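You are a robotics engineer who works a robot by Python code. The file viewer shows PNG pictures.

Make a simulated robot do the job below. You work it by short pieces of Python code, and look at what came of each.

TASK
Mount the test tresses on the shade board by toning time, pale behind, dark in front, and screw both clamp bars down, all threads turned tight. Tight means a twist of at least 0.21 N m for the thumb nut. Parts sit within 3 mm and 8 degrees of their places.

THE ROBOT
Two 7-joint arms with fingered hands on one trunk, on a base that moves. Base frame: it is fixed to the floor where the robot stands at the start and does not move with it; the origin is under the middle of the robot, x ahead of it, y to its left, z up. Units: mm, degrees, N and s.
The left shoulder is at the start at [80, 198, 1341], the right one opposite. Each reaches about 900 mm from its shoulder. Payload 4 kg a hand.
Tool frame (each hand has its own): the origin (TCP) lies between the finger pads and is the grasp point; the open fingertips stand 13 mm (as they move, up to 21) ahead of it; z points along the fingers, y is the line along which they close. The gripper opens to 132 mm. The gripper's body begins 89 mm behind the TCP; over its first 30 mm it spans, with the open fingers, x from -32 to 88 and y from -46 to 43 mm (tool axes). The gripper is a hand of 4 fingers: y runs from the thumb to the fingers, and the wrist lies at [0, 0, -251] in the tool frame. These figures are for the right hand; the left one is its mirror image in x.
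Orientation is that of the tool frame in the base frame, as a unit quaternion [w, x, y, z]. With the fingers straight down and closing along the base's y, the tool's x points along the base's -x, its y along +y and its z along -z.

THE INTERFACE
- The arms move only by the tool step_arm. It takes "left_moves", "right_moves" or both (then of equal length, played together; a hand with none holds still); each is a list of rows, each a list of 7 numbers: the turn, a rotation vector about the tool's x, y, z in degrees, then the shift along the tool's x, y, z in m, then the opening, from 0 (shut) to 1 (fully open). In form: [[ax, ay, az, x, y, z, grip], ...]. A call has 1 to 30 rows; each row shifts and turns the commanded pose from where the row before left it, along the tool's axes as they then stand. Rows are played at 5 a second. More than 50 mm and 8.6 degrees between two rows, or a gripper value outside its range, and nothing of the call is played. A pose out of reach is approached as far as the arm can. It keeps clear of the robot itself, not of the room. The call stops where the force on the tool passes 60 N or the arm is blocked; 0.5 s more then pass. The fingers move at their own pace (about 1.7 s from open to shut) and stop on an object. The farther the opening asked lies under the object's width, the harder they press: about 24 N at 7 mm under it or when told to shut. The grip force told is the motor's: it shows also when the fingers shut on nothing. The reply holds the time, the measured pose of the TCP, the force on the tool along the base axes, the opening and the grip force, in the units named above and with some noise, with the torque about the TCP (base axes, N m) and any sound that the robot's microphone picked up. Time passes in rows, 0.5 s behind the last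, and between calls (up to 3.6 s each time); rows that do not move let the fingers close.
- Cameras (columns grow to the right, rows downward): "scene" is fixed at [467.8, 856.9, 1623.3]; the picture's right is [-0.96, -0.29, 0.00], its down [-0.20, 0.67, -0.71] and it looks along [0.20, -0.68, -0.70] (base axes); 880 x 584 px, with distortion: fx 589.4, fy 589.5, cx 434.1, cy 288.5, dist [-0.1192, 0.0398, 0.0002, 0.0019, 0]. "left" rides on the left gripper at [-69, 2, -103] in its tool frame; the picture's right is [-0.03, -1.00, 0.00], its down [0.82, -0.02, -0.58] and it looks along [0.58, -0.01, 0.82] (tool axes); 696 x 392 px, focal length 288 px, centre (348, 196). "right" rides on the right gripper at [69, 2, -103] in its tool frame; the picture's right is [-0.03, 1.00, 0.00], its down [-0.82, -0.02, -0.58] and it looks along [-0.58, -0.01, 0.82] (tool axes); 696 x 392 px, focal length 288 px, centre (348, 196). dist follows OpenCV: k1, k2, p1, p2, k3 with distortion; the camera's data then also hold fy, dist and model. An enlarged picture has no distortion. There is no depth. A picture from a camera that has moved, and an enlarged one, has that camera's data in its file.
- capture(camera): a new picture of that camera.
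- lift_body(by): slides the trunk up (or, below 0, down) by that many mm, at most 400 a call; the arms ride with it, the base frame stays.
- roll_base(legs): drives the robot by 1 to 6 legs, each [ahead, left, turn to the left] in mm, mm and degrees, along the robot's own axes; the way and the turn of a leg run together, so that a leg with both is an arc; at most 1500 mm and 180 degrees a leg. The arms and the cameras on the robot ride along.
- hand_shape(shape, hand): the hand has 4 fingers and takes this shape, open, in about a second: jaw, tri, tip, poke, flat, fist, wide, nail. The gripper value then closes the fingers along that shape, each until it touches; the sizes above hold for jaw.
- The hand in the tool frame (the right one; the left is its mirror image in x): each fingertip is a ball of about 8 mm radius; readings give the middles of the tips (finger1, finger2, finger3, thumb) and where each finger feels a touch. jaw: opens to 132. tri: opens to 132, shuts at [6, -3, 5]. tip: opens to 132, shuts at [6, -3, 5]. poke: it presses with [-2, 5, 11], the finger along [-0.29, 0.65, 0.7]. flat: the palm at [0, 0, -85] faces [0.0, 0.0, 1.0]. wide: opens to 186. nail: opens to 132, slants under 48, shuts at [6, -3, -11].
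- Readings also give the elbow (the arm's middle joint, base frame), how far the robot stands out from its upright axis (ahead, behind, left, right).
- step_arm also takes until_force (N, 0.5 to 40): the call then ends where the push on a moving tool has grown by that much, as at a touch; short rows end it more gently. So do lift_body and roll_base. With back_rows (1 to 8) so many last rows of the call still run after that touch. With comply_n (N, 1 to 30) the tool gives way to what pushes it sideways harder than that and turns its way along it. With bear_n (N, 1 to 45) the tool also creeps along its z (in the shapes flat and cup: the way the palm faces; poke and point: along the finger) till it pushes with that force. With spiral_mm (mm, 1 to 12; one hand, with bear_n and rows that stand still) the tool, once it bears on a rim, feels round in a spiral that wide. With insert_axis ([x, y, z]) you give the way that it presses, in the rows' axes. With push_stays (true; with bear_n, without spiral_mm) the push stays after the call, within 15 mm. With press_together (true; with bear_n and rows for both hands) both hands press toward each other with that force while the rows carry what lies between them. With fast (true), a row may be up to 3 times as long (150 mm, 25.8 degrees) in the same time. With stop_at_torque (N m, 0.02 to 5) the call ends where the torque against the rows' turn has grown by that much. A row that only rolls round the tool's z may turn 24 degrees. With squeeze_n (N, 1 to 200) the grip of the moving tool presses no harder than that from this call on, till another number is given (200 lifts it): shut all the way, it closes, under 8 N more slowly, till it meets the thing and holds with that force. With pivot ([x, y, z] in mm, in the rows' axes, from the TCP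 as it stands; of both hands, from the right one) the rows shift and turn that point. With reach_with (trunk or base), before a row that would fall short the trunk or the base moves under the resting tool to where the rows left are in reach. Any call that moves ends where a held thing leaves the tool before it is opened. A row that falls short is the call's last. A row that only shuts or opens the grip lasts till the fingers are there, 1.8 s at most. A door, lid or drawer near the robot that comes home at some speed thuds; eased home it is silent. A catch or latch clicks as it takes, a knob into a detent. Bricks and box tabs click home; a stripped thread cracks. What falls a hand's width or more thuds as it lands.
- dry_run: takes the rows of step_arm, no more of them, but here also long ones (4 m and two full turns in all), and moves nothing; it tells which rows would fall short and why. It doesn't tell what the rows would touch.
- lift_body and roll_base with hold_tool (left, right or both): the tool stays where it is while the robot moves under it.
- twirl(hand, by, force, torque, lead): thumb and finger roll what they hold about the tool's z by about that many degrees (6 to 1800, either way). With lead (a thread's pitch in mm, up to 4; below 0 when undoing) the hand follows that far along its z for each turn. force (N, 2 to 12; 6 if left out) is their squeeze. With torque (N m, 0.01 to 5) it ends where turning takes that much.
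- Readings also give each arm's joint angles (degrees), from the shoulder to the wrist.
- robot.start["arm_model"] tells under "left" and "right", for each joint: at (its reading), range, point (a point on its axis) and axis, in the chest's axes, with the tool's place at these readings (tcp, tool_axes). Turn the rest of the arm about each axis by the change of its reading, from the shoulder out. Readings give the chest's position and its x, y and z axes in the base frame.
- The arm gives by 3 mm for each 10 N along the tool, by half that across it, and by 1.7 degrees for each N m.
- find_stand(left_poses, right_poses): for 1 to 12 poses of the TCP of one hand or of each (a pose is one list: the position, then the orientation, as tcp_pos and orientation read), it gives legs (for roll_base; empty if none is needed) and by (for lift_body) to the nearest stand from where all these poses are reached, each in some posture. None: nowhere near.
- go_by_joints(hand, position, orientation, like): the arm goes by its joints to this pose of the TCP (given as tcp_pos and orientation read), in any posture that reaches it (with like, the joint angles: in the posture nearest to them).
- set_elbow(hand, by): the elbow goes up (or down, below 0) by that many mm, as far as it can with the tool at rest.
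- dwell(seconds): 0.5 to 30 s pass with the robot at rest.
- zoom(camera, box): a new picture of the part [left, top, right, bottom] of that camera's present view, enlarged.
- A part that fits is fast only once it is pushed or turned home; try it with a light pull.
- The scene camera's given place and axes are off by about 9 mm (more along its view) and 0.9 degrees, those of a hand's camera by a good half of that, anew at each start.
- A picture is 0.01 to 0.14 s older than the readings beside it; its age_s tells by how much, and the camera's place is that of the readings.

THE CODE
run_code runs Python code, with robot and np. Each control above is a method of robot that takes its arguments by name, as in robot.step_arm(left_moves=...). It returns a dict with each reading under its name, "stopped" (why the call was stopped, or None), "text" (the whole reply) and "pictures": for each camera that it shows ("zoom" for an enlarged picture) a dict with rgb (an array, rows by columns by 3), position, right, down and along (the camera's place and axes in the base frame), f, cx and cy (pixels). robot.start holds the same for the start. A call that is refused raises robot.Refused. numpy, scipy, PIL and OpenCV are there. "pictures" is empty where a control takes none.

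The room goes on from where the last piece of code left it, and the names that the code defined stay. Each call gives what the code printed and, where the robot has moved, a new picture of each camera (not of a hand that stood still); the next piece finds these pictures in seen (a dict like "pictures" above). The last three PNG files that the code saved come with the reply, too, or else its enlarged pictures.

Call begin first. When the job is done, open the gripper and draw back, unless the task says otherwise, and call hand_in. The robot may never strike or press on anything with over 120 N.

Request:
begin()

```text
The code runs in /workdir/runs/start0.
clock: 0.0
left_tcp_pos: [506.5, 228.3, 986.1]
left_orientation: [-0.001, -0.001, 1.0, -0.001]
left_wrist_force: [0.2, 0.2, 0.2]
left_ft_torque: [-0.01, -0.01, 0.01]
left_finger_gap: 131.7
left_gripper_force: 0.0
left_shape: jaw
left_fingertips: [[-17.4, 73.7, 4.7], [18.4, 74.2, 5.3], [18.0, -73.9, 5.5], [-17.8, -73.8, 5.1]]
left_joint angles: [4.1, -9.2, 71.3, 55.9, 106.5, 163.2, -167.7]
left_elbow: [218.0, 209.1, 1125.2]
right_tcp_pos: [508.1, -151.6, 986.2]
right_orientation: [0.0, 0.001, 1.0, 0.0]
right_wrist_force: [-0.3, -0.4, 0.6]
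right_ft_torque: [-0.02, 0.0, -0.01]
right_finger_gap: 132.1
right_gripper_force: 0.0
right_shape: jaw
right_fingertips: [[17.2, 74.2, 5.2], [-18.1, 74.1, 5.1], [-17.8, -74.0, 6.1], [17.7, -73.9, 5.6]]
right_joint angles: [-6.3, -8.0, 70.0, 56.2, 105.7, 164.0, 22.0]
right_elbow: [220.5, -181.9, 1124.2]
trunk travel left (down, up): [-750.0, 90.0]
robot x, y, heading: [-2.2, 0.6, -0.0]
stands out: [601.0, 275.0, 312.0, 275.0]
chest position: [2.7, -0.6, 1340.7]
chest axes: [[1.0, 0.0, -0.0023], [0.0, 1.0, -0.0002], [0.0023, 0.0002, 1.0]]
at 0 s; pictures: scene, right, left
```

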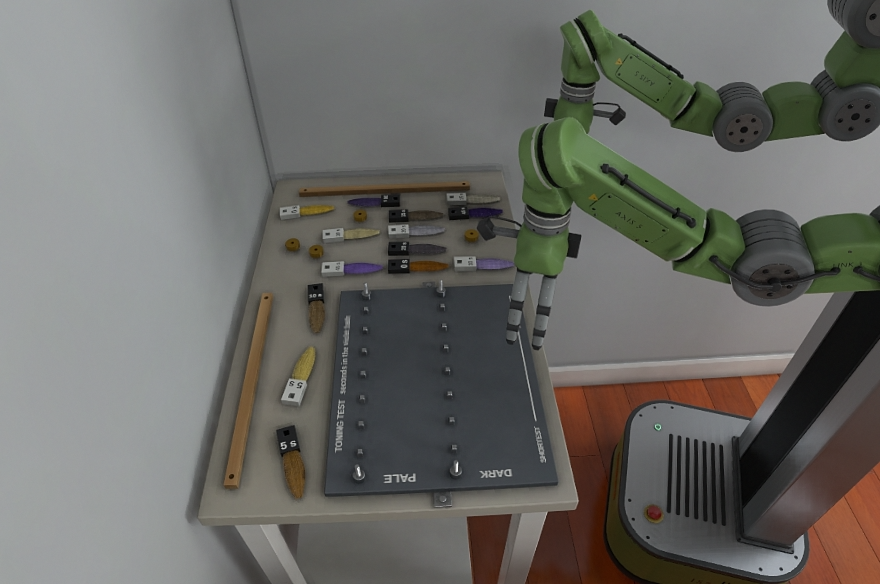

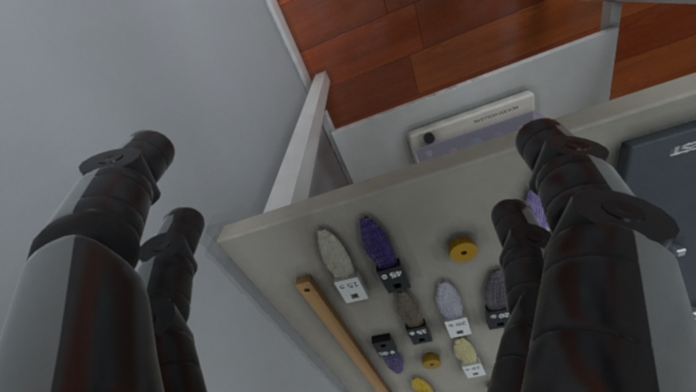

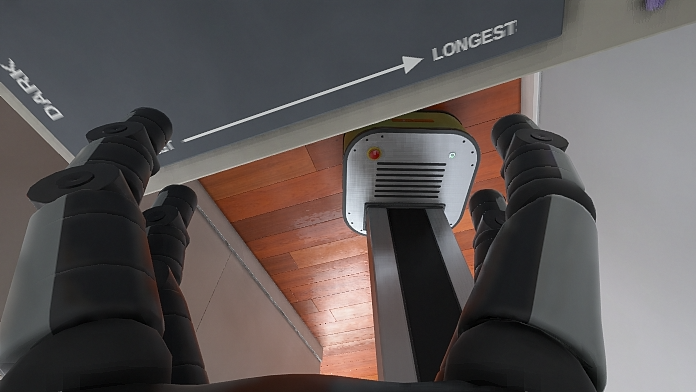

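```python
import json
print(robot.start.keys())
for k,v in robot.start['pictures'].items():
    print(k,{a:b for a,b in v.items() if a!='rgb'})
print(robot.start['arm_model'])
r=robot.zoom(camera='scene',box=[260,160,530,300]); print(r['text'])
r=robot.zoom(camera='scene',box=[200,270,420,520])
r=robot.zoom(camera='scene',box=[320,270,590,520])
print({a:b for a,b in r['pictures']['zoom'].items() if a!='rgb'}, r['pictures']['zoom']['rgb'].shape)
```

```text
dict_keys(['stopped', 'text', 'clock', 'left_tcp_pos', 'left_orientation', 'left_wrist_force', 'left_ft_torque', 'left_finger_gap', 'left_gripper_force', 'left_shape', 'left_fingertips', 'left_joint angles', 'left_elbow', 'right_tcp_pos', 'right_orientation', 'right_wrist_force', 'right_ft_torque', 'right_finger_gap', 'right_gripper_force', 'right_shape', 'right_fingertips', 'right_joint angles', 'right_elbow', 'trunk travel left (down, up)', 'robot x, y, heading', 'stands out', 'chest position', 'chest axes', 'pictures', 'arm_model'])
scene {'position': array([ 467.8,  856.9, 1623.3]), 'right': array([-0.9581, -0.2864,  0.    ]), 'down': array([-0.2004,  0.6704, -0.7145]), 'along': array([ 0.2047, -0.6845, -0.6997]), 'f': 589.4, 'cx': 434.1, 'cy': 288.5, 'fy': 589.5, 'dist': array([-0.1192,  0.0398,  0.0002,  0.0019,  0.    ]), 'model': 'radial', 'age_s': 0.03}
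right {'position': array([ 438.8, -147.2, 1090.4]), 'right': array([2.590e-02, 9.997e-01, 8.000e-04]), 'down': array([ 0.8164, -0.0216,  0.5771]), 'along': array([ 0.5769, -0.0142, -0.8167]), 'f': 288.4, 'cx': 348.0, 'cy': 196.0, 'age_s': 0.034}
left {'position': array([ 574.3,  229.3, 1088.8]), 'right': array([ 0.025 , -0.9997, -0.0013]), 'down': array([-0.8153, -0.0211,  0.5786]), 'along': array([-0.5785, -0.0134, -0.8156]), 'f': 288.4, 'cx': 348.0, 'cy': 196.0, 'age_s': 0.035}
{'left': {'at': [4.13, -9.21, 71.27, 55.89, 106.47, 163.18, -167.66], 'range': [[-107.0, 107.0], [-66.0, 124.0], [-26.0, 95.0], [2.0, 147.0], [-164.0, 164.0], [-164.0, 164.0], [-172.0, 172.0]], 'point': [[76.7, 197.2, 100.4], [77.0, 197.3, 0.4], [50.5, 195.4, -165.5], [215.5, 207.3, -211.9], [318.3, 214.7, -197.8], [500.9, 227.9, -100.1], [501.1, 227.9, -170.1]], 'axis': [[-0.0023, -0.0002, 1.0], [0.0721, -0.9974, 0.0], [0.0721, -0.9974, 0.0], [0.0721, -0.9974, 0.0], [-0.8799, -0.0636, -0.4708], [-0.8477, 0.1849, 0.4971], [-0.0037, -0.0002, 1.0]], 'slides': [False, False, False, False, False, False, False], 'tcp': [501.8, 227.9, -351.4], 'tool_axes': [[-1.0, 0.0, -0.0036], [0.0, 1.0, 0.0002], [0.0037, 0.0002, -1.0]]}, 'right': {'at': [-6.28, -8.03, 69.96, 56.23, 105.73, 163.97, 22.02], 'range': [[-107.0, 107.0], [-66.0, 124.0], [-26.0, 95.0], [2.0, 147.0], [-164.0, 164.0], [-164.0, 164.0], [-172.0, 172.0]], 'point': [[76.7, -197.8, 100.3], [77.0, -197.8, 0.3], [54.0, -200.3, -166.1], [218.3, -182.2, -212.9], [320.7, -171.0, -198.4], [502.3, -151.0, -100.0], [502.6, -150.9, -170.0]], 'axis': [[0.0023, 0.0002, -1.0], [0.1094, -0.994, 0.0001], [0.1094, -0.994, 0.0001], [0.1094, -0.994, 0.0001], [0.8753, 0.0964, 0.474], [0.8048, 0.3247, -0.4969], [0.0039, 0.0004, -1.0]], 'slides': [False, False, False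, False, False, False, False], 'tcp': [503.3, -150.9, -351.4], 'tool_axes': [[-1.0, 0.0002, -0.0039], [0.0002, 1.0, 0.0004], [0.0039, 0.0004, -1.0]]}}
3.21 times; it has an f, cx and cy of its own
{'position': array([ 467.8,  856.9, 1623.3]), 'right': array([-0.9581, -0.2864,  0.    ]), 'down': array([-0.2004,  0.6704, -0.7145]), 'along': array([ 0.2047, -0.6845, -0.6997]), 'f': 1336.6, 'cx': 391.8, 'cy': 42.1, 'age_s': 0.03} (580, 880, 3)
at 0 s; pictures: 002_zoom.png, 003_zoom.png, 004_zoom.png
```

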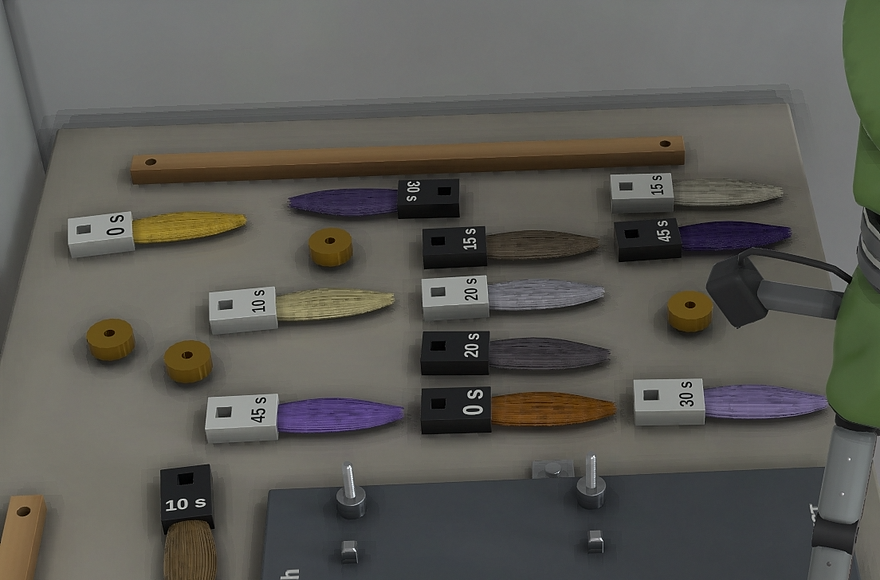

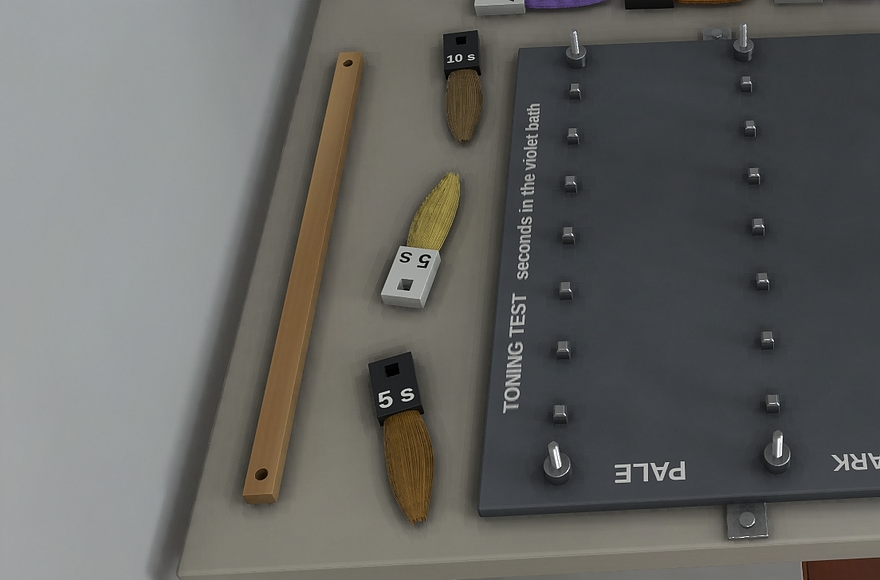

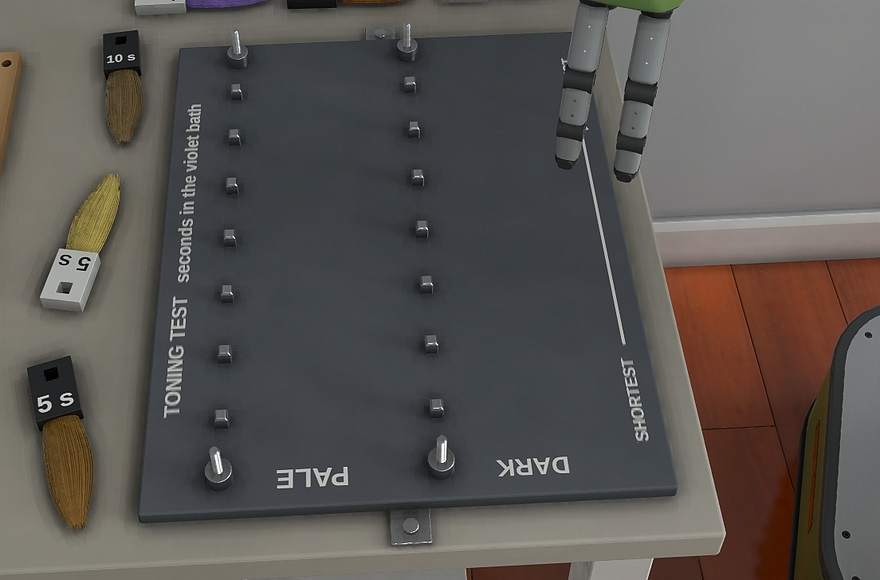

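```python
import cv2
from PIL import Image
from scipy.spatial.transform import Rotation as Rot
np.set_printoptions(precision=2,suppress=True,linewidth=160)
def ray(p,u,v):
    if 'dist' in p and p.get('dist') is not None:
        K=np.array([[p['f'],0,p['cx']],[0,p.get('fy',p['f']),p['cy']],[0,0,1]])
        x,y=cv2.undistortPoints(np.array([[[u,v]]],float),K,np.array(p['dist']))[0,0]
    else:
        x=(u-p['cx'])/p['f']; y=(v-p['cy'])/p['f']
    d=x*np.array(p['right'])+y*np.array(p['down'])+np.array(p['along'])
    return np.array(p['position'],float),d/np.linalg.norm(d)
def onz(p,u,v,z):
    o,d=ray(p,u,v); return o+d*(z-o[2])/d[2]
def tri(obs):
    A=np.zeros((3,3));b=np.zeros(3);R=[]
    for p,u,v in obs:
        o,d=ray(p,u,v);M=np.eye(3)-np.outer(d,d);A+=M;b+=M@o;R.append((o,M))
    X=np.linalg.solve(A,b)
    return X,[round(float(np.linalg.norm(M@(X-o))),2) for o,M in R]
def proj(p,X):
    X=np.asarray(X,float)-np.array(p['position'])
    x=X@np.array(p['right']);y=X@np.array(p['down']);z=X@np.array(p['along'])
    x=x/z;y=y/z
    if p.get('dist') is not None:
        k1,k2,p1,p2,k3=p['dist'];r2=x*x+y*y;s=1+k1*r2+k2*r2*r2+k3*r2**3
        x,y=x*s+2*p1*x*y+p2*(r2+2*x*x),y*s+p1*(r2+2*y*y)+2*p2*x*y
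    return np.stack([p['f']*x+p['cx'],p.get('fy',p['f'])*y+p['cy']],-1)
S0=robot.start['pictures']['scene'];R0=robot.start['pictures']['right'];L0=robot.start['pictures']['left']
print(tri([(S0,471,235),(R0,461,247)]))
print(tri([(S0,360,214),(R0,430,359)]))
print(tri([(S0,465,184),(R0,307,288)]))
print(tri([(S0,504,170),(R0,219,237)]))
```

```text
(array([657.4 , -36.62, 878.95]), [1.56, 1.56])
(array([894.73, -36.09, 879.05]), [2.43, 2.43])
(array([ 713.04, -201.08,  882.94]), [0.6, 0.6])
(array([ 641.19, -285.32,  877.1 ]), [3.82, 3.82])
at 0 s; pictures: none, as the robot has not moved
```

```python
def ortho(p,z,c,half,res,ang=0,name=None,grid=None):
    # top view: picture up = +X' (rotated by ang), picture left = +Y'
    a=np.radians(ang);ex=np.array([np.cos(a),np.sin(a)]);ey=np.array([-np.sin(a),np.cos(a)])
    hx,hy=half
    H=int(2*hx/res);W=int(2*hy/res)
    r,cc=np.mgrid[0:H,0:W]
    xx=hx-(r+.5)*res;yy=hy-(cc+.5)*res
    P=np.zeros((H,W,3));P[...,:2]=np.array(c)[:2]+xx[...,None]*ex+yy[...,None]*ey;P[...,2]=z
    uv=proj(p,P).astype(np.float32)
    im=cv2.remap(np.ascontiguousarray(p['rgb']),uv[...,0],uv[...,1],cv2.INTER_CUBIC)
    if name: Image.fromarray(im).save(name)
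    return im
for nm,uv in dict(c1=(200,519),c2=(578,505),c3=(504,170),c4=(277,176)).items(): print(nm,onz(S0,*uv,868))
for nm,uv in dict(c1=(325,493),c2=(558,483),c4=(341,291)).items(): print(nm,onz(S0,*uv,878))
im=ortho(S0,875,(740,200),(420,560),1.0,0,'o.png')
```

```text
c1 [863.95 632.49 868.  ]
c2 [382.6  463.37 868.  ]
c3 [ 646.04 -305.24  868.  ]
c4 [1144.02 -134.31  868.  ]
c1 [714.25 548.99 878.  ]
c2 [414.54 443.84 878.  ]
c4 [845.12 182.13 878.  ]
at 0 s; pictures: o.png
```

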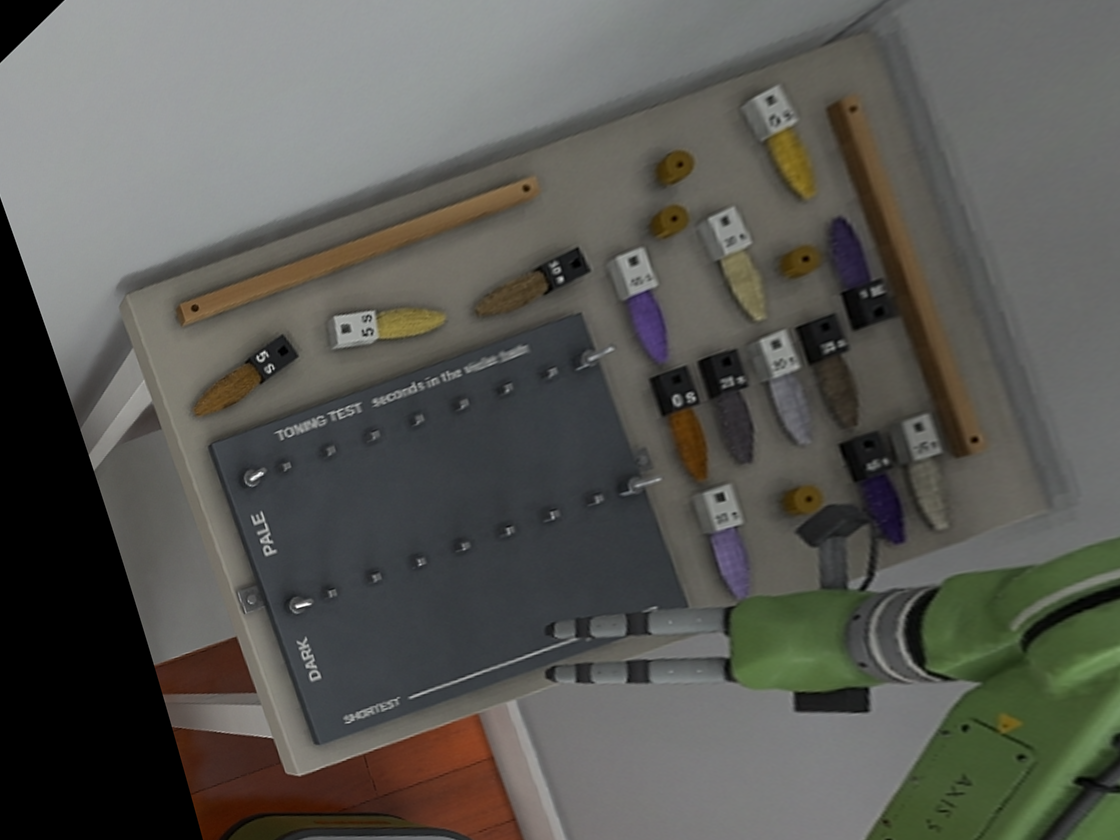

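```python
TA=19.2
def Rz(a): return Rot.from_euler('z',a,degrees=True).as_matrix()
def T2B(p): return Rz(TA)@np.array(p,float)
def B2T(p): return Rz(-TA)@np.array(p,float)
def opx(u,v): return np.array([740+420-v,200+560-u,875.])
zs=dict(position=S0['position'],right=S0['right'],down=S0['down'],along=S0['along'])
def fromo(u,v,z):
    P=opx(u,v);o=S0['position'];d=P-o;return B2T(o+d*(z-o[2])/d[2])
rough=dict(P0=(771,104),P5=(346,329),P10=(725,221),P15=(922,428),P20=(777,349),P30=(719,499),P45=(632,262),D0=(675,378),D5=(283,350),D10=(575,263),D15=(823,328),D20=(724,362),D30=(870,313),D45=(866,446),
 N1=(678,165),N2=(673,219),N3=(803,260),N4=(806,499),BA1=(194,308),BA2=(527,188),BB1=(852,108),BB2=(975,440),SP1=(252,476),SP2=(586,358),SD1=(298,604),SD2=(631,486),PP0=(286,466),PP6=(552,372),PD0=(332,593),PD6=(597,498))
for k,v in rough.items(): print(k,fromo(*v,884))
AM=robot.start['arm_model']
def fk(hand,q,allp=False):
    m=AM[hand];R=np.eye(3);t=np.zeros(3);pts=[]
    for i in range(7):
        ax=np.array(m['axis'][i]);ax=ax/np.linalg.norm(ax);p=np.array(m['point'][i])
        pts.append(R@p+t)
        Ri=Rot.from_rotvec(ax*np.radians(q[i]-m['at'][i])).as_matrix()
        t=R@(p-Ri@p)+t;R=R@Ri
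    P=R@np.array(m['tcp'])+t;Rt=R@np.array(m['tool_axes']).T
    return (P,Rt,np.array(pts)) if allp else (P,Rt)
r=robot.zoom(camera='scene',box=[440,380,880,584])
r=robot.zoom(camera='right',box=[300,0,696,222])
```

```text
P0 [ 990.4  -345.49  884.  ]
P5 [918.55 124.15 884.  ]
P10 [ 896.18 -264.55  884.  ]
P15 [ 639.04 -381.1   884.  ]
P20 [ 759.86 -271.48  884.  ]
P30 [ 638.75 -168.63  884.  ]
P45 [ 888.14 -164.46  884.  ]
D0 [ 765.94 -166.89  884.  ]
D5 [919.43 189.75 884.  ]
D10 [ 905.73 -110.95  884.  ]
D15 [ 764.5  -321.22  884.  ]
D20 [ 764.95 -217.81  884.  ]
D30 [ 763.23 -369.95  884.  ]
D45 [ 640.44 -323.    884.  ]
N1 [ 963.7 -238.9  884. ]
N2 [ 914.94 -216.69  884.  ]
N3 [ 834.45 -324.66  884.  ]
N4 [ 610.48 -249.8   884.  ]
BA1 [987.53 259.15 884.  ]
BA2 [991.3  -90.54 884.  ]
BB1 [ 960.35 -419.76  884.  ]
BB2 [ 610.62 -426.65  884.  ]
SP1 [811.94 259.62 884.  ]
SP2 [813.52 -90.35 884.  ]
SD1 [677.57 258.29 884.  ]
SD2 [679.47 -90.75 884.  ]
PP0 [810.23 224.64 884.  ]
PP6 [811.5  -54.08 884.  ]
PD0 [676.79 222.99 884.  ]
PD6 [679.32 -55.13 884.  ]
at 0 s; pictures: 005_zoom.png, 006_zoom.png
```

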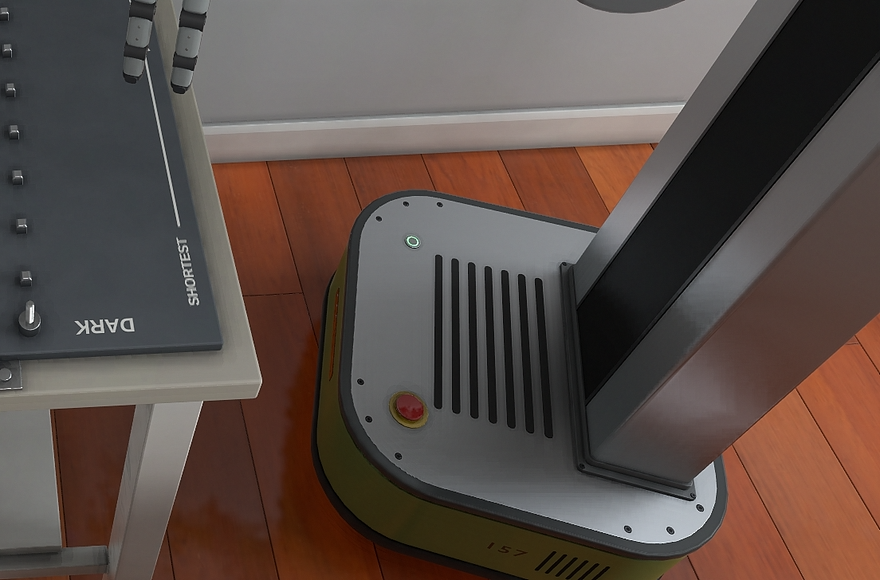

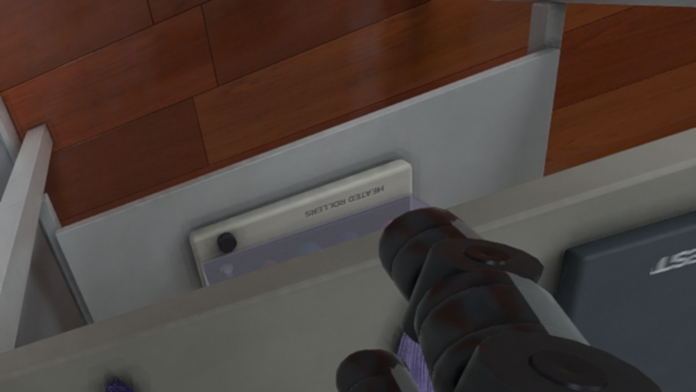

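```python
print('leg foot R',B2T(onz(R0,324,73,0)), B2T(onz(R0,313,76,0)))
for z in (150,200,250,300): print(z,B2T(onz(R0,332,130,z)),B2T(onz(R0,616,28,z)), B2T(onz(S0,467,516,z)),B2T(onz(S0,470,580,z)))
print('wall R floor',B2T(onz(R0,280,10,0)),B2T(onz(R0,312,68,0)),B2T(onz(S0,560,386,0)),B2T(onz(S0,770,374,0)))
# base outline
for z in (250,300,350): print('base',z,[onz(S0,*uv,z) for uv in [(622,450),(650,402),(700,410),(614,540),(700,565),(806,550)]])
from scipy.optimize import least_squares
def ik(hand,P,R,q0,n=1):
    rg=np.array(AM[hand]['range'])
    def f(q):
        p,r=fk(hand,q);return np.r_[p-P,300*Rot.from_matrix(r@R.T).as_rotvec(),0.002*(q-q0)]
    best=None
    for i in range(n):
        qi=np.clip(q0+(np.random.randn(7)*40 if i else 0),rg[:,0]+1.1,rg[:,1]-1.1)
        s=least_squares(f,qi,bounds=(rg[:,0]+1,rg[:,1]-1))
        e=np.linalg.norm(s.fun[:6])
        if best is None or e<best[1]-.01: best=(s.x,e)
        if e<.2:break
    return best
Rd=np.diag([-1.,1,-1])
q0=np.array(AM['right']['at'])
for dz in (-450,-400,-350,-300,-250):
    out=[]
    for x in (450,550,600,650,680,700,720):
        q,e=ik('right',np.array([x,-198,dz]),Rd,q0)
        out.append((x,round(e,1),round(fk('right',q,True)[2][3][2]-dz)))
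    print(dz,out)
```

```text
leg foot R [ 555.73 -445.18    0.  ] [ 551.1  -486.01    0.  ]
150 [ 708.65 -470.57  150.  ] [711.57 397.86 150.  ] [609.39  -0.93 150.  ] [615.49 162.97 150.  ]
200 [ 690.43 -460.61  200.  ] [693.2  361.64 200.  ] [613.27  21.34 200.  ] [619.15 179.68 200.  ]
250 [ 672.21 -450.66  250.  ] [674.82 325.43 250.  ] [617.14  43.62 250.  ] [622.82 196.39 250.  ]
300 [ 653.99 -440.7   300.  ] [656.45 289.21 300.  ] [621.02  65.89 300.  ] [626.49 213.11 300.  ]
wall R floor [ 333.15 -501.03    0.  ] [ 525.55 -478.14    0.  ] [ 244.79 -509.65    0.  ] [-517.74 -515.46    0.  ]
base 250 [array([219.88, -44.52, 250.  ]), array([ 154.15, -222.04,  250.  ]), array([  14.03, -232.78,  250.  ]), array([218.07, 207.28, 250.  ]), array([ 16.45, 215.77, 250.  ]), array([-235.88,  114.71,  250.  ])]
base 300 [array([228.9, -11.7, 300. ]), array([ 165.57, -182.75,  300.  ]), array([  30.55, -193.11,  300.  ]), array([227.16, 230.93, 300.  ]), array([ 32.88, 239.11, 300.  ]), array([-210.26,  141.73,  300.  ])]
base 350 [array([237.93,  21.12, 350.  ]), array([ 176.99, -143.47,  350.  ]), array([  47.07, -153.43,  350.  ]), array([236.25, 254.58, 350.  ]), array([ 49.31, 262.46, 350.  ]), array([-184.64,  168.75,  350.  ])]
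-450 [(450, np.float64(0.0), 175), (550, np.float64(0.0), 203), (600, np.float64(0.0), 227), (650, np.float64(0.0), 264), (680, np.float64(0.0), 302), (700, np.float64(5.5), 346), (720, np.float64(20.4), 348)]
-400 [(450, np.float64(0.0), 148), (550, np.float64(0.0), 169), (600, np.float64(0.0), 191), (650, np.float64(0.0), 225), (680, np.float64(0.0), 256), (700, np.float64(0.0), 290), (720, np.float64(10.1), 323)]
-350 [(450, np.float64(0.0), 141), (550, np.float64(0.0), 147), (600, np.float64(0.0), 162), (650, np.float64(0.0), 192), (680, np.float64(0.0), 219), (700, np.float64(0.0), 246), (720, np.float64(2.8), 298)]
-300 [(450, np.float64(19.1), 116), (550, np.float64(0.0), 141), (600, np.float64(0.0), 144), (650, np.float64(0.0), 165), (680, np.float64(0.0), 189), (700, np.float64(0.0), 213), (720, np.float64(0.0), 256)]
-250 [(450, np.float64(55.7), 69), (550, np.float64(0.0), 141), (600, np.float64(0.0), 141), (650, np.float64(0.0), 146), (680, np.float64(0.0), 165), (700, np.float64(0.0), 187), (720, np.float64(0.0), 225)]
at 0 s; pictures: none, as the robot has not moved
```

```python
LAST=robot.start
def keep(r):
    global LAST
    LAST=r; return r
def qR(q): return Rot.from_quat([q[1],q[2],q[3],q[0]]).as_matrix()
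def Rq(R):
    q=Rot.from_matrix(R).as_quat();return [q[3],q[0],q[1],q[2]]
def pose(h,r=None):
    r=r or LAST
    return np.array(r[h+'_tcp_pos'],float),qR(r[h+'_orientation'])
r=keep(robot.lift_body(by=70)); print(r['stopped'])
r=keep(robot.roll_base(legs=[[0,0,19.2]])); print(r['stopped'],r['robot x, y, heading'])
r=keep(robot.roll_base(legs=[[220,-70,0]])); print(r['text'])
print(B2T([*r['robot x, y, heading'][:2],0]))
```

```text
None
None [2.4, 1.0, 19.4]
clock: 5.3
left_tcp_pos: [634.8, 387.7, 1055.4]
left_orientation: [-0.001, -0.166, 0.986, 0.0]
left_wrist_force: [-0.3, 0.0, -0.2]
left_ft_torque: [0.03, -0.01, -0.02]
left_finger_gap: 131.7
left_gripper_force: 0.0
left_shape: jaw
left_fingertips: [[-17.4, 73.7, 4.7], [18.4, 74.2, 5.3], [18.0, -73.9, 5.5], [-17.8, -73.8, 5.1]]
left_joint angles: [4.1, -9.8, 73.1, 54.4, 107.2, 162.4, -166.9]
left_elbow: [365.2, 274.2, 1197.1]
right_tcp_pos: [760.0, 30.9, 1056.3]
right_orientation: [-0.001, -0.166, 0.986, 0.0]
right_wrist_force: [0.8, -0.1, 0.8]
right_ft_torque: [0.01, 0.01, 0.02]
right_finger_gap: 132.1
right_gripper_force: 0.2
right_shape: jaw
right_fingertips: [[17.2, 74.2, 5.2], [-18.1, 74.1, 5.1], [-17.8, -74.0, 6.1], [17.7, -73.9, 5.6]]
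right_joint angles: [-6.3, -8.6, 71.8, 54.8, 106.4, 163.3, 22.7]
right_elbow: [499.1, -94.4, 1195.4]
trunk travel left (down, up): [-817.0, 23.0]
robot x, y, heading: [230.3, 8.5, 19.1]
stands out: [602.0, 275.0, 311.0, 275.0]
chest position: [234.1, 7.2, 1406.8]
chest axes: [[0.9448, 0.3277, -0.0035], [-0.3277, 0.9448, 0.0002], [0.0033, 0.001, 1.0]]
[220.29 -67.71   0.  ]
at 5 s; pictures: scene, right, left
```

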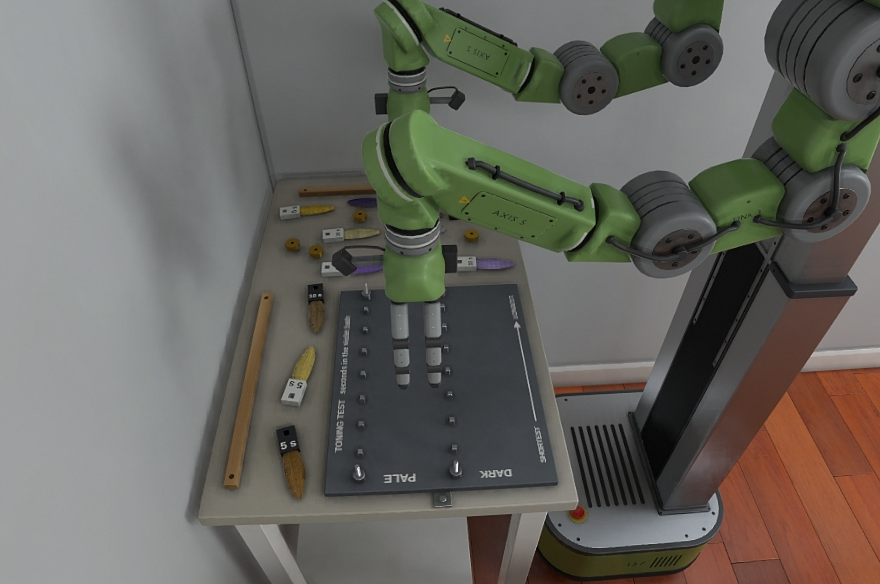

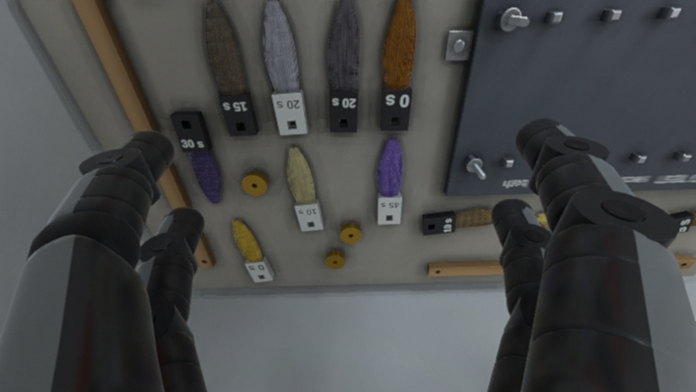

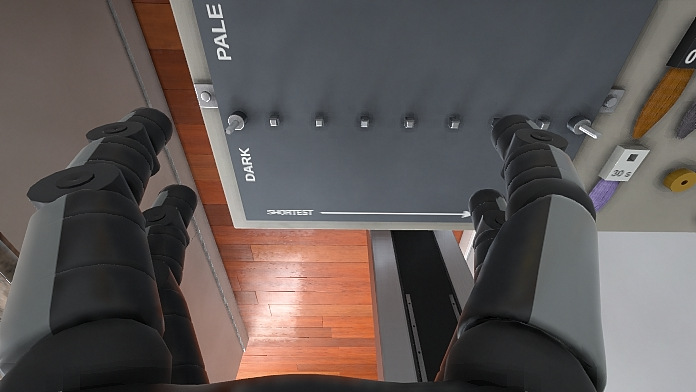

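```python
def Rdown(yaw=0,tilt=0):
    # orientation in base frame; yaw in table frame; tilt>0 points fingers away from robot
    return Rz(TA)@Rot.from_euler('y',-tilt,degrees=True).as_matrix()@Rz(yaw)@Rd
def poseT(h,r=None):
    P,R=pose(h,r);Rt=Rz(-TA)@R@Rd
    return B2T(P),Rot.from_matrix(Rt).as_euler('zyx',degrees=True)
GR={'left':1.,'right':1.}
def mkrows(P0,R0_,P1,R1,g,step=40,astep=8,n=None):
    rv=Rot.from_matrix(R0_.T@R1).as_rotvec()
    n=n or max(1,int(np.ceil(max(np.linalg.norm(P1-P0)/step,np.degrees(np.linalg.norm(rv))/astep))))
    rows=[]
    for i in range(n):
        Ri=R0_@Rot.from_rotvec(rv*i/n).as_matrix()
        rows.append([*np.degrees(rv/n),*(Ri.T@(P1-P0)/n/1000),g])
    return [[float(x) for x in r] for r in rows]
def arm(h,rows,**kw):
    r=keep(robot.step_arm(**{h+'_moves':rows},**kw));GR[h]=rows[-1][6]
    if r['stopped']: print('STOPPED:',r['stopped'])
    return r
def st(h,r=None):
    r=r or LAST;P,e=poseT(h,r)
    print(h,'T',P,'ypr',e,'F',B2T(r[h+'_wrist_force']),'gap',r[h+'_finger_gap'],'gf',r[h+'_gripper_force'],'q',r[h+'_joint angles'])
for i in range(6):
    r=keep(robot.dwell(seconds=.5));print(r['right_tcp_pos'],r['right_orientation'],r['right_wrist_force'],r['right_ft_torque'],r['robot x, y, heading'])
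for i in range(3):
    r=robot.capture(camera='right');p=r['pictures']['right'];print(r.get('right_tcp_pos'),p['position'],np.round(p['along'],4).tolist())
for s in ('tri','tip','nail'):
    r=keep(robot.hand_shape(shape=s,hand='right'));print(s,r['right_fingertips'],r['right_finger_gap'])
    for g in (0.35,0.22):
        r=arm('right',[[0,0,0,0,0,0,g]]*2);print(g,r['right_fingertips'],r['right_finger_gap'],list(r['pictures']))
    Image.fromarray(robot.capture(camera='right')['pictures']['right']['rgb']).save(s+'.png')
```

```text
[759.4, 31.5, 1056.5] [-0.001, -0.166, 0.986, 0.0] [0.5, 0.1, -0.6] [0.01, 0.04, 0.0] [230.1, 8.5, 19.1]
[757.4, 32.0, 1056.0] [-0.001, -0.166, 0.986, 0.0] [0.9, 0.2, 0.5] [0.01, 0.02, 0.03] [230.1, 8.5, 19.1]
[757.6, 32.0, 1055.9] [-0.001, -0.166, 0.986, 0.0] [0.3, 0.0, 0.1] [0.02, -0.02, -0.01] [230.1, 8.5, 19.1]
[757.9, 32.1, 1055.7] [-0.001, -0.166, 0.986, 0.0] [0.9, 0.0, 0.4] [0.01, -0.01, -0.01] [230.1, 8.5, 19.1]
[757.7, 32.1, 1055.7] [-0.001, -0.166, 0.986, 0.0] [-0.7, 0.1, -1.2] [0.01, 0.01, -0.01] [230.1, 8.5, 19.1]
[757.7, 32.1, 1055.8] [-0.001, -0.166, 0.986, 0.0] [-0.1, 0.0, -0.6] [0.0, -0.03, 0.0] [230.1, 8.5, 19.1]
None [ 692.6   11.9 1160.4] [0.5511, 0.1753, -0.8158]
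None [ 692.6   11.9 1160.4] [0.5511, 0.1753, -0.8158]
None [ 692.6   11.9 1160.4] [0.5511, 0.1753, -0.8158]
tri [[17.2, 74.2, 5.2], [-18.1, 74.1, 5.1], [-17.8, -74.0, 6.1], [17.7, -73.9, 5.6]] 132.1
0.35 [[17.7, 31.4, 4.9], [-17.9, 31.2, 5.4], [-17.6, -31.2, 4.9], [18.6, -31.1, 5.4]] 44.5 []
0.22 [[17.5, 22.0, 4.7], [-18.2, 22.4, 4.8], [-17.7, -21.1, 4.5], [17.8, -22.7, 5.5]] 27.3 []
tip [[18.4, 71.9, 5.6], [-17.9, 71.9, 5.5], [-17.9, -72.1, 5.8], [18.6, -73.0, 5.8]] 124.1
0.35 [[17.4, 29.7, 4.9], [-18.0, 29.9, 5.3], [-18.5, -30.3, 4.9], [18.1, -31.8, 4.6]] 45.6 []
0.22 [[18.4, 22.5, 5.1], [-18.3, 21.6, 5.5], [-18.0, -22.1, 4.1], [18.1, -22.5, 5.6]] 26.8 []
nail [[18.0, 72.1, 6.0], [-18.1, 72.2, 5.9], [-17.6, -72.2, 5.5], [18.3, -71.3, 6.5]] 122.2
0.35 [[18.3, 29.7, -10.7], [-17.9, 29.7, -11.4], [-17.9, -30.3, -11.3], [17.4, -31.3, -10.9]] 47.2 []
0.22 [[18.6, 19.4, -12.3], [-17.6, 18.5, -11.2], [-17.9, -19.1, -11.3], [17.8, -21.6, -10.6]] 26.6 []
at 23 s; pictures: scene, right, tri.png, tip.png, nail.png
```

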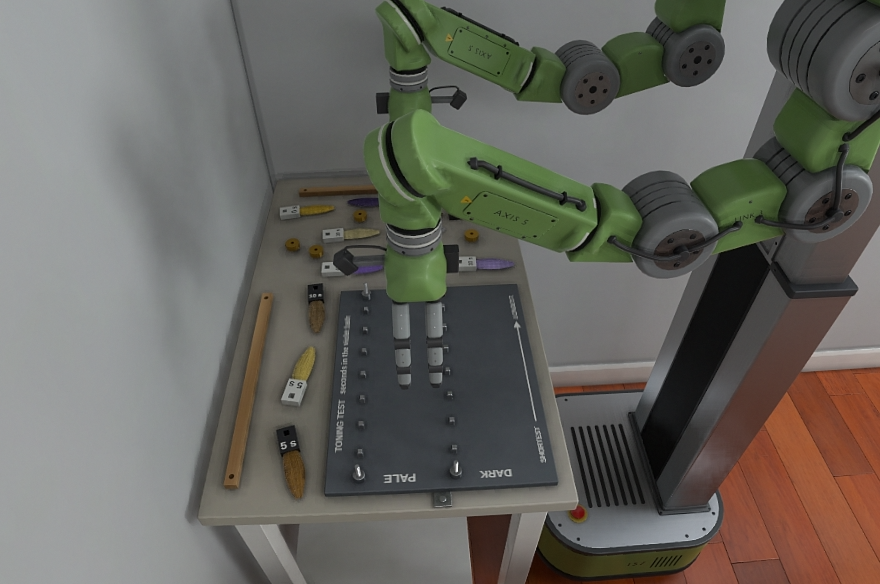

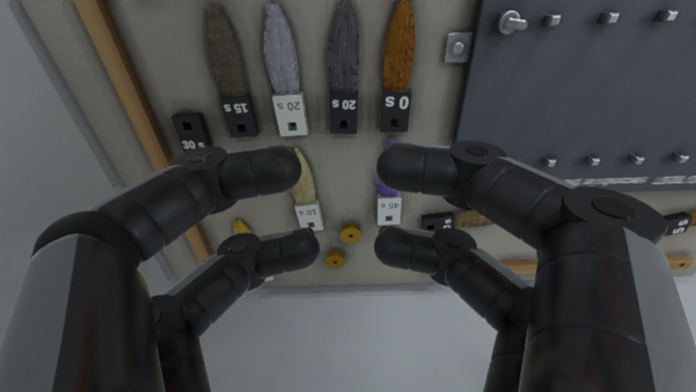

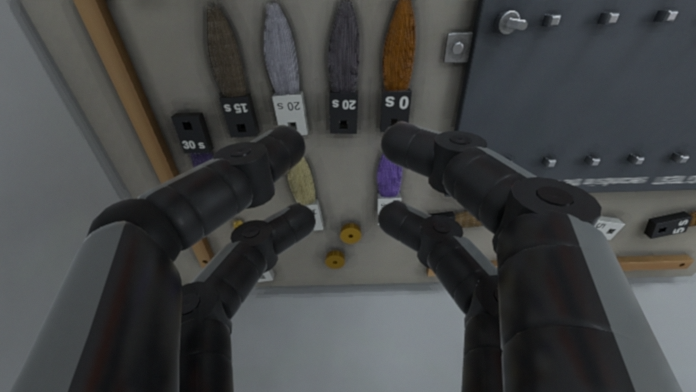

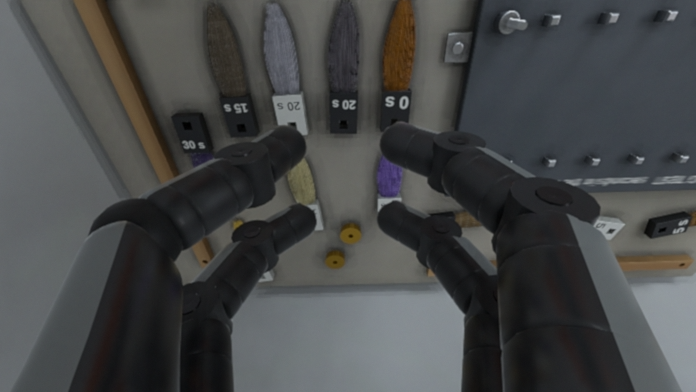

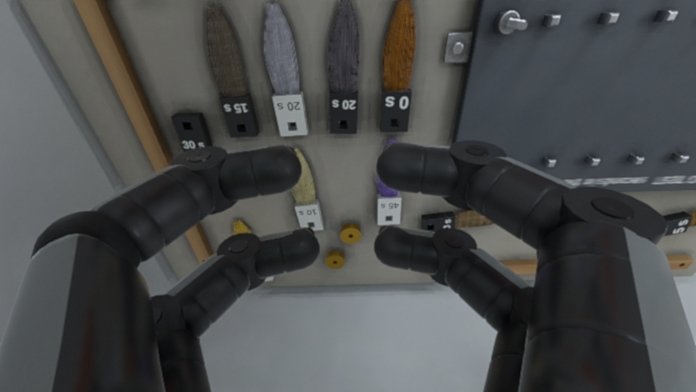

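```python
for s in ('tri','tip','nail','jaw'):
    r=keep(robot.hand_shape(shape=s,hand='right'));print(s)
    for g in (0.3,0.2,0.12,0.06,0.0):
        r=arm('right',[[0,0,0,0,0,0,g]]*2);print(g,r['right_fingertips'],r['right_finger_gap'],r['right_gripper_force'])
    if s=='tip': Image.fromarray(robot.capture(camera='right')['pictures']['right']['rgb']).save(s+'.png')
print(r['text'])
r=arm('right',[[0,0,0,0,0,0,0.27]]*2)
# turn the right hand 90 deg to see the finger profile in the scene camera, left hand moves aside
P,R=pose('left');r=arm('left',mkrows(P,R,T2B([560,330,1100]),R,1.0));st('left')
P,R=pose('right');r=arm('right',mkrows(P,R,T2B([700,0,1040]),Rdown(90),0.27));st('right')
z=robot.zoom(camera='scene',box=[330,170,520,340]);Image.fromarray(z['pictures']['zoom']['rgb']).save('z.png')
```

```text
tri
0.3 [[18.1, 27.4, 5.2], [-18.6, 27.1, 4.8], [-18.6, -27.2, 5.0], [17.8, -28.6, 5.0]] 38.8 0.1
0.2 [[18.0, 16.4, 3.4], [-18.2, 16.5, 3.8], [-17.7, -15.4, 4.1], [18.2, -19.5, 3.6]] 23.5 0.0
0.12 [[18.3, 15.0, 5.4], [-18.2, 14.7, 5.4], [-17.9, -15.3, 4.8], [17.5, -16.7, 5.7]] 15.1 0.0
0.06 [[18.4, 10.6, 4.7], [-18.6, 12.4, 4.1], [-18.3, -12.5, 4.9], [17.6, -11.7, 4.4]] 9.3 0.1
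0.0 [[18.2, 4.5, 4.1], [-17.6, 4.8, 4.1], [-17.6, -4.7, 4.1], [18.1, -3.8, 5.0]] 0.1 24.3
tip
0.3 [[18.0, 28.0, 5.0], [-17.7, 27.0, 5.6], [-18.0, -27.4, 5.6], [17.4, -27.8, 4.4]] 38.4 0.1
0.2 [[18.2, 21.1, 5.2], [-17.9, 20.7, 5.1], [-17.7, -21.5, 4.5], [18.7, -20.5, 4.7]] 26.1 0.1
0.12 [[17.9, 15.3, 5.3], [-18.2, 15.5, 5.1], [-18.3, -15.4, 3.9], [17.3, -16.4, 5.0]] 15.7 0.0
0.06 [[18.2, 9.4, 4.5], [-18.0, 8.8, 4.1], [-17.5, -9.6, 3.5], [17.7, -11.2, 3.5]] 7.8 0.0
0.0 [[17.8, 5.6, 4.5], [-18.4, 4.7, 5.0], [-18.4, -4.4, 5.0], [18.3, -3.8, 3.8]] 0.2 23.8
nail
0.3 [[18.1, 28.0, -10.5], [-17.4, 28.3, -11.1], [-18.2, -28.0, -10.6], [18.3, -28.3, -11.3]] 40.0 0.0
0.2 [[17.4, 19.3, -11.8], [-17.8, 19.7, -10.4], [-17.9, -20.5, -11.4], [18.4, -20.4, -11.9]] 25.7 0.0
0.12 [[18.2, 15.3, -10.7], [-18.1, 14.9, -11.1], [-18.0, -15.4, -11.0], [18.3, -15.8, -11.3]] 13.6 0.0
0.06 [[17.5, 11.7, -10.8], [-17.6, 11.6, -11.1], [-18.0, -11.0, -10.8], [17.8, -12.0, -10.1]] 7.0 0.1
0.0 [[18.5, 3.8, -12.0], [-18.3, 6.7, -11.4], [-17.4, -5.7, -10.7], [18.5, -5.1, -11.8]] 0.0 24.6
jaw
0.3 [[18.0, 26.6, 4.5], [-18.3, 27.7, 4.3], [-18.1, -26.7, 4.8], [18.3, -28.1, 4.8]] 38.2 0.0
0.2 [[18.3, 19.7, 5.1], [-18.1, 20.2, 4.8], [-17.6, -20.3, 4.8], [18.1, -20.9, 4.0]] 25.1 0.1
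0.12 [[18.2, 15.8, 4.7], [-18.5, 15.6, 4.8], [-17.8, -15.5, 6.3], [18.3, -15.6, 5.3]] 15.1 0.1
0.06 [[18.3, 10.9, 5.2], [-18.7, 11.5, 5.1], [-18.5, -10.9, 5.4], [18.0, -11.5, 4.8]] 7.2 0.1
0.0 [[17.7, 5.3, 5.0], [-18.1, 4.8, 3.9], [-18.3, -4.8, 4.3], [18.3, -4.4, 3.8]] 0.0 24.0
clock: 54.7
left_tcp_pos: [634.3, 388.8, 1056.0]
left_orientation: [-0.001, -0.166, 0.986, 0.0]
left_wrist_force: [-0.7, -0.2, 0.6]
left_mean force: [-0.09, -0.05, 0.16]
left_ft_torque: [-0.05, 0.01, -0.03]
left_finger_gap: 131.7
left_gripper_force: 0.1
left_shape: jaw
left_fingertips: [[-17.4, 73.7, 4.7], [18.4, 74.2, 5.3], [18.0, -73.9, 5.5], [-17.8, -73.8, 5.1]]
left_joint angles: [4.2, -9.7, 73.0, 54.4, 107.3, 162.3, -166.9]
left_elbow: [366.0, 273.2, 1199.6]
right_tcp_pos: [758.5, 30.9, 1057.6]
right_orientation: [-0.001, -0.166, 0.986, 0.0]
right_wrist_force: [-0.4, 0.1, 0.9]
right_mean force: [0.09, -0.14, -0.03]
right_ft_torque: [-0.01, -0.02, 0.0]
right_finger_gap: 0.0
right_gripper_force: 24.0
right_shape: jaw
right_fingertips: [[17.7, 5.3, 5.0], [-18.1, 4.8, 3.9], [-18.3, -4.8, 4.3], [18.3, -4.4, 3.8]]
right_joint angles: [-6.3, -8.7, 72.0, 54.7, 106.3, 163.4, 22.6]
right_elbow: [500.2, -92.3, 1198.7]
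right joints allow a turn about the tool's z of: [150.0, -210.0]
trunk travel left (down, up): [-817.0, 23.0]
robot x, y, heading: [230.1, 8.5, 19.1]
stands out: [601.0, 275.0, 312.0, 275.0]
chest position: [231.5, 7.3, 1406.7]
chest axes: [[0.9447, 0.3278, -0.0023], [-0.3278, 0.9447, -0.0002], [0.0021, 0.0009, 1.0]]
left T [ 659.02  227.63 1071.1 ] ypr [-0.09  0.11  0.02] F [ 0.28 -0.1   0.1 ] gap 131.7 gf 0.0 q [15.7, -30.1, 91.9, 54.4, 112.1, 157.0, -173.6]
right T [ 700.69   -0.25 1038.2 ] ypr [90.08 -0.13 -0.19] F [-0.15  0.48  0.3 ] gap 34.2 gf 0.1 q [-33.9, 2.7, 65.7, 38.8, 128.2, 136.6, -17.9]
at 61 s; pictures: scene, right, left, tip.png, z.png
```

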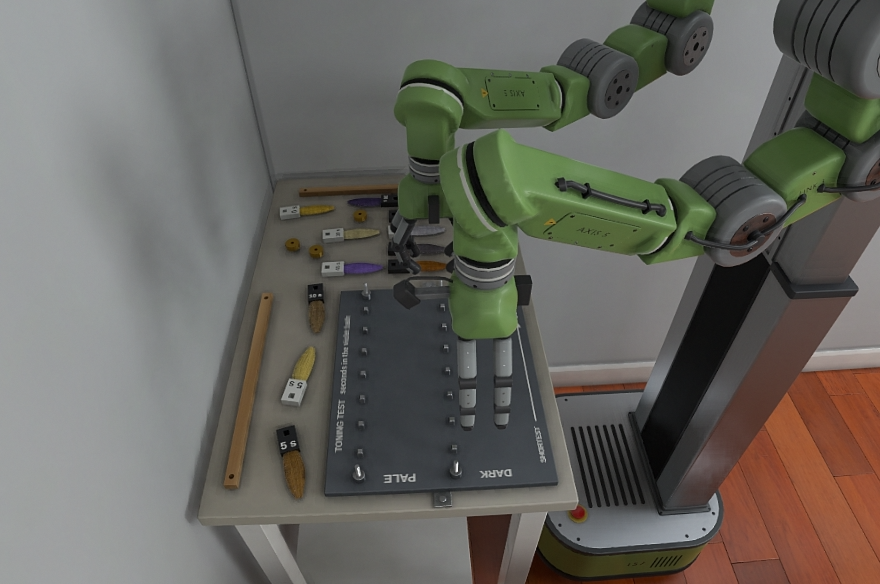

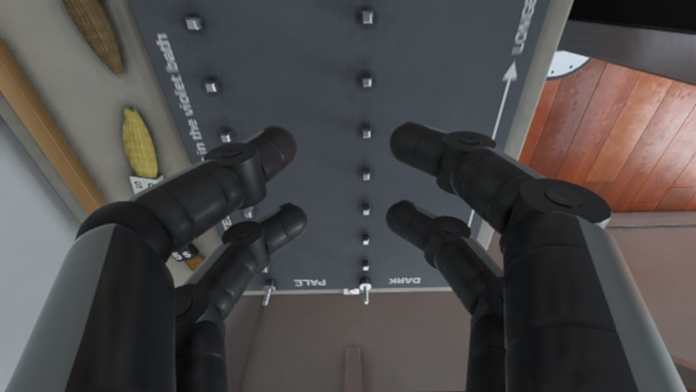

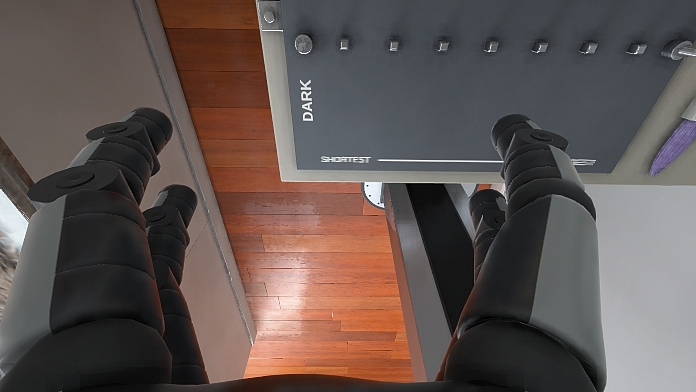

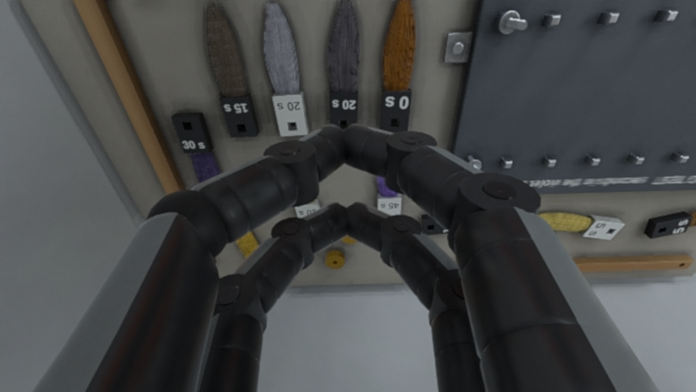

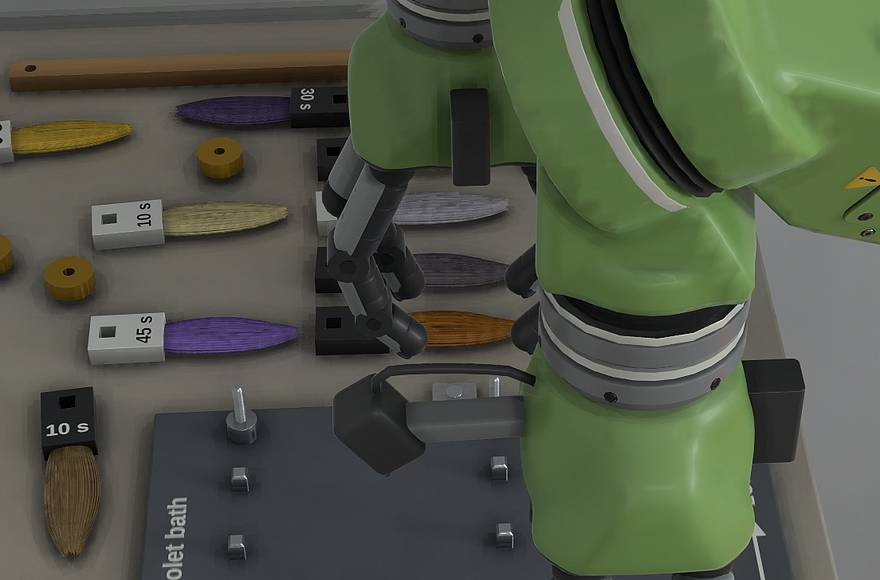

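```python
p=seen['left'];print('left wall',B2T(onz(p,165,115,0)),B2T(onz(p,255,345,0)))
def go(h,PT,yaw,g=None,tilt=0,step=40,astep=8,**kw):
    P,R=pose(h);g=GR[h] if g is None else g
    return arm(h,mkrows(P,R,T2B(PT),Rdown(yaw,tilt),g,step,astep),**kw)
r=go('left',[680,380,1080],110);st('left')
r=go('left',[450,570,1080],230);st('left')
r=go('right',[700,-100,1000],0,1.0);st('right')
```

```text
left wall [290.   980.85   0.  ] [-1565.81   910.16     0.  ]
left T [ 677.56  380.01 1081.9 ] ypr [110.13  -0.08  -0.24] F [-0.57  0.2   0.2 ] gap 131.7 gf 0.1 q [33.8, -0.1, 64.2, 54.3, 105.0, 165.1, -88.8]
left T [ 450.06  568.09 1078.8 ] ypr [-129.82    0.14    0.08] F [-0.28  0.41  0.8 ] gap 131.7 gf 0.1 q [71.3, 3.7, 58.9, 55.9, 104.6, 165.0, -6.4]
right T [ 698.8  -101.77  999.6 ] ypr [ 0.03 -0.13  0.09] F [ 0.54  0.02 -0.4 ] gap 130.4 gf 0.1 q [-22.5, -5.4, 52.8, 63.6, 123.2, 143.9, 55.6]
at 71 s; pictures: scene, right, left
```

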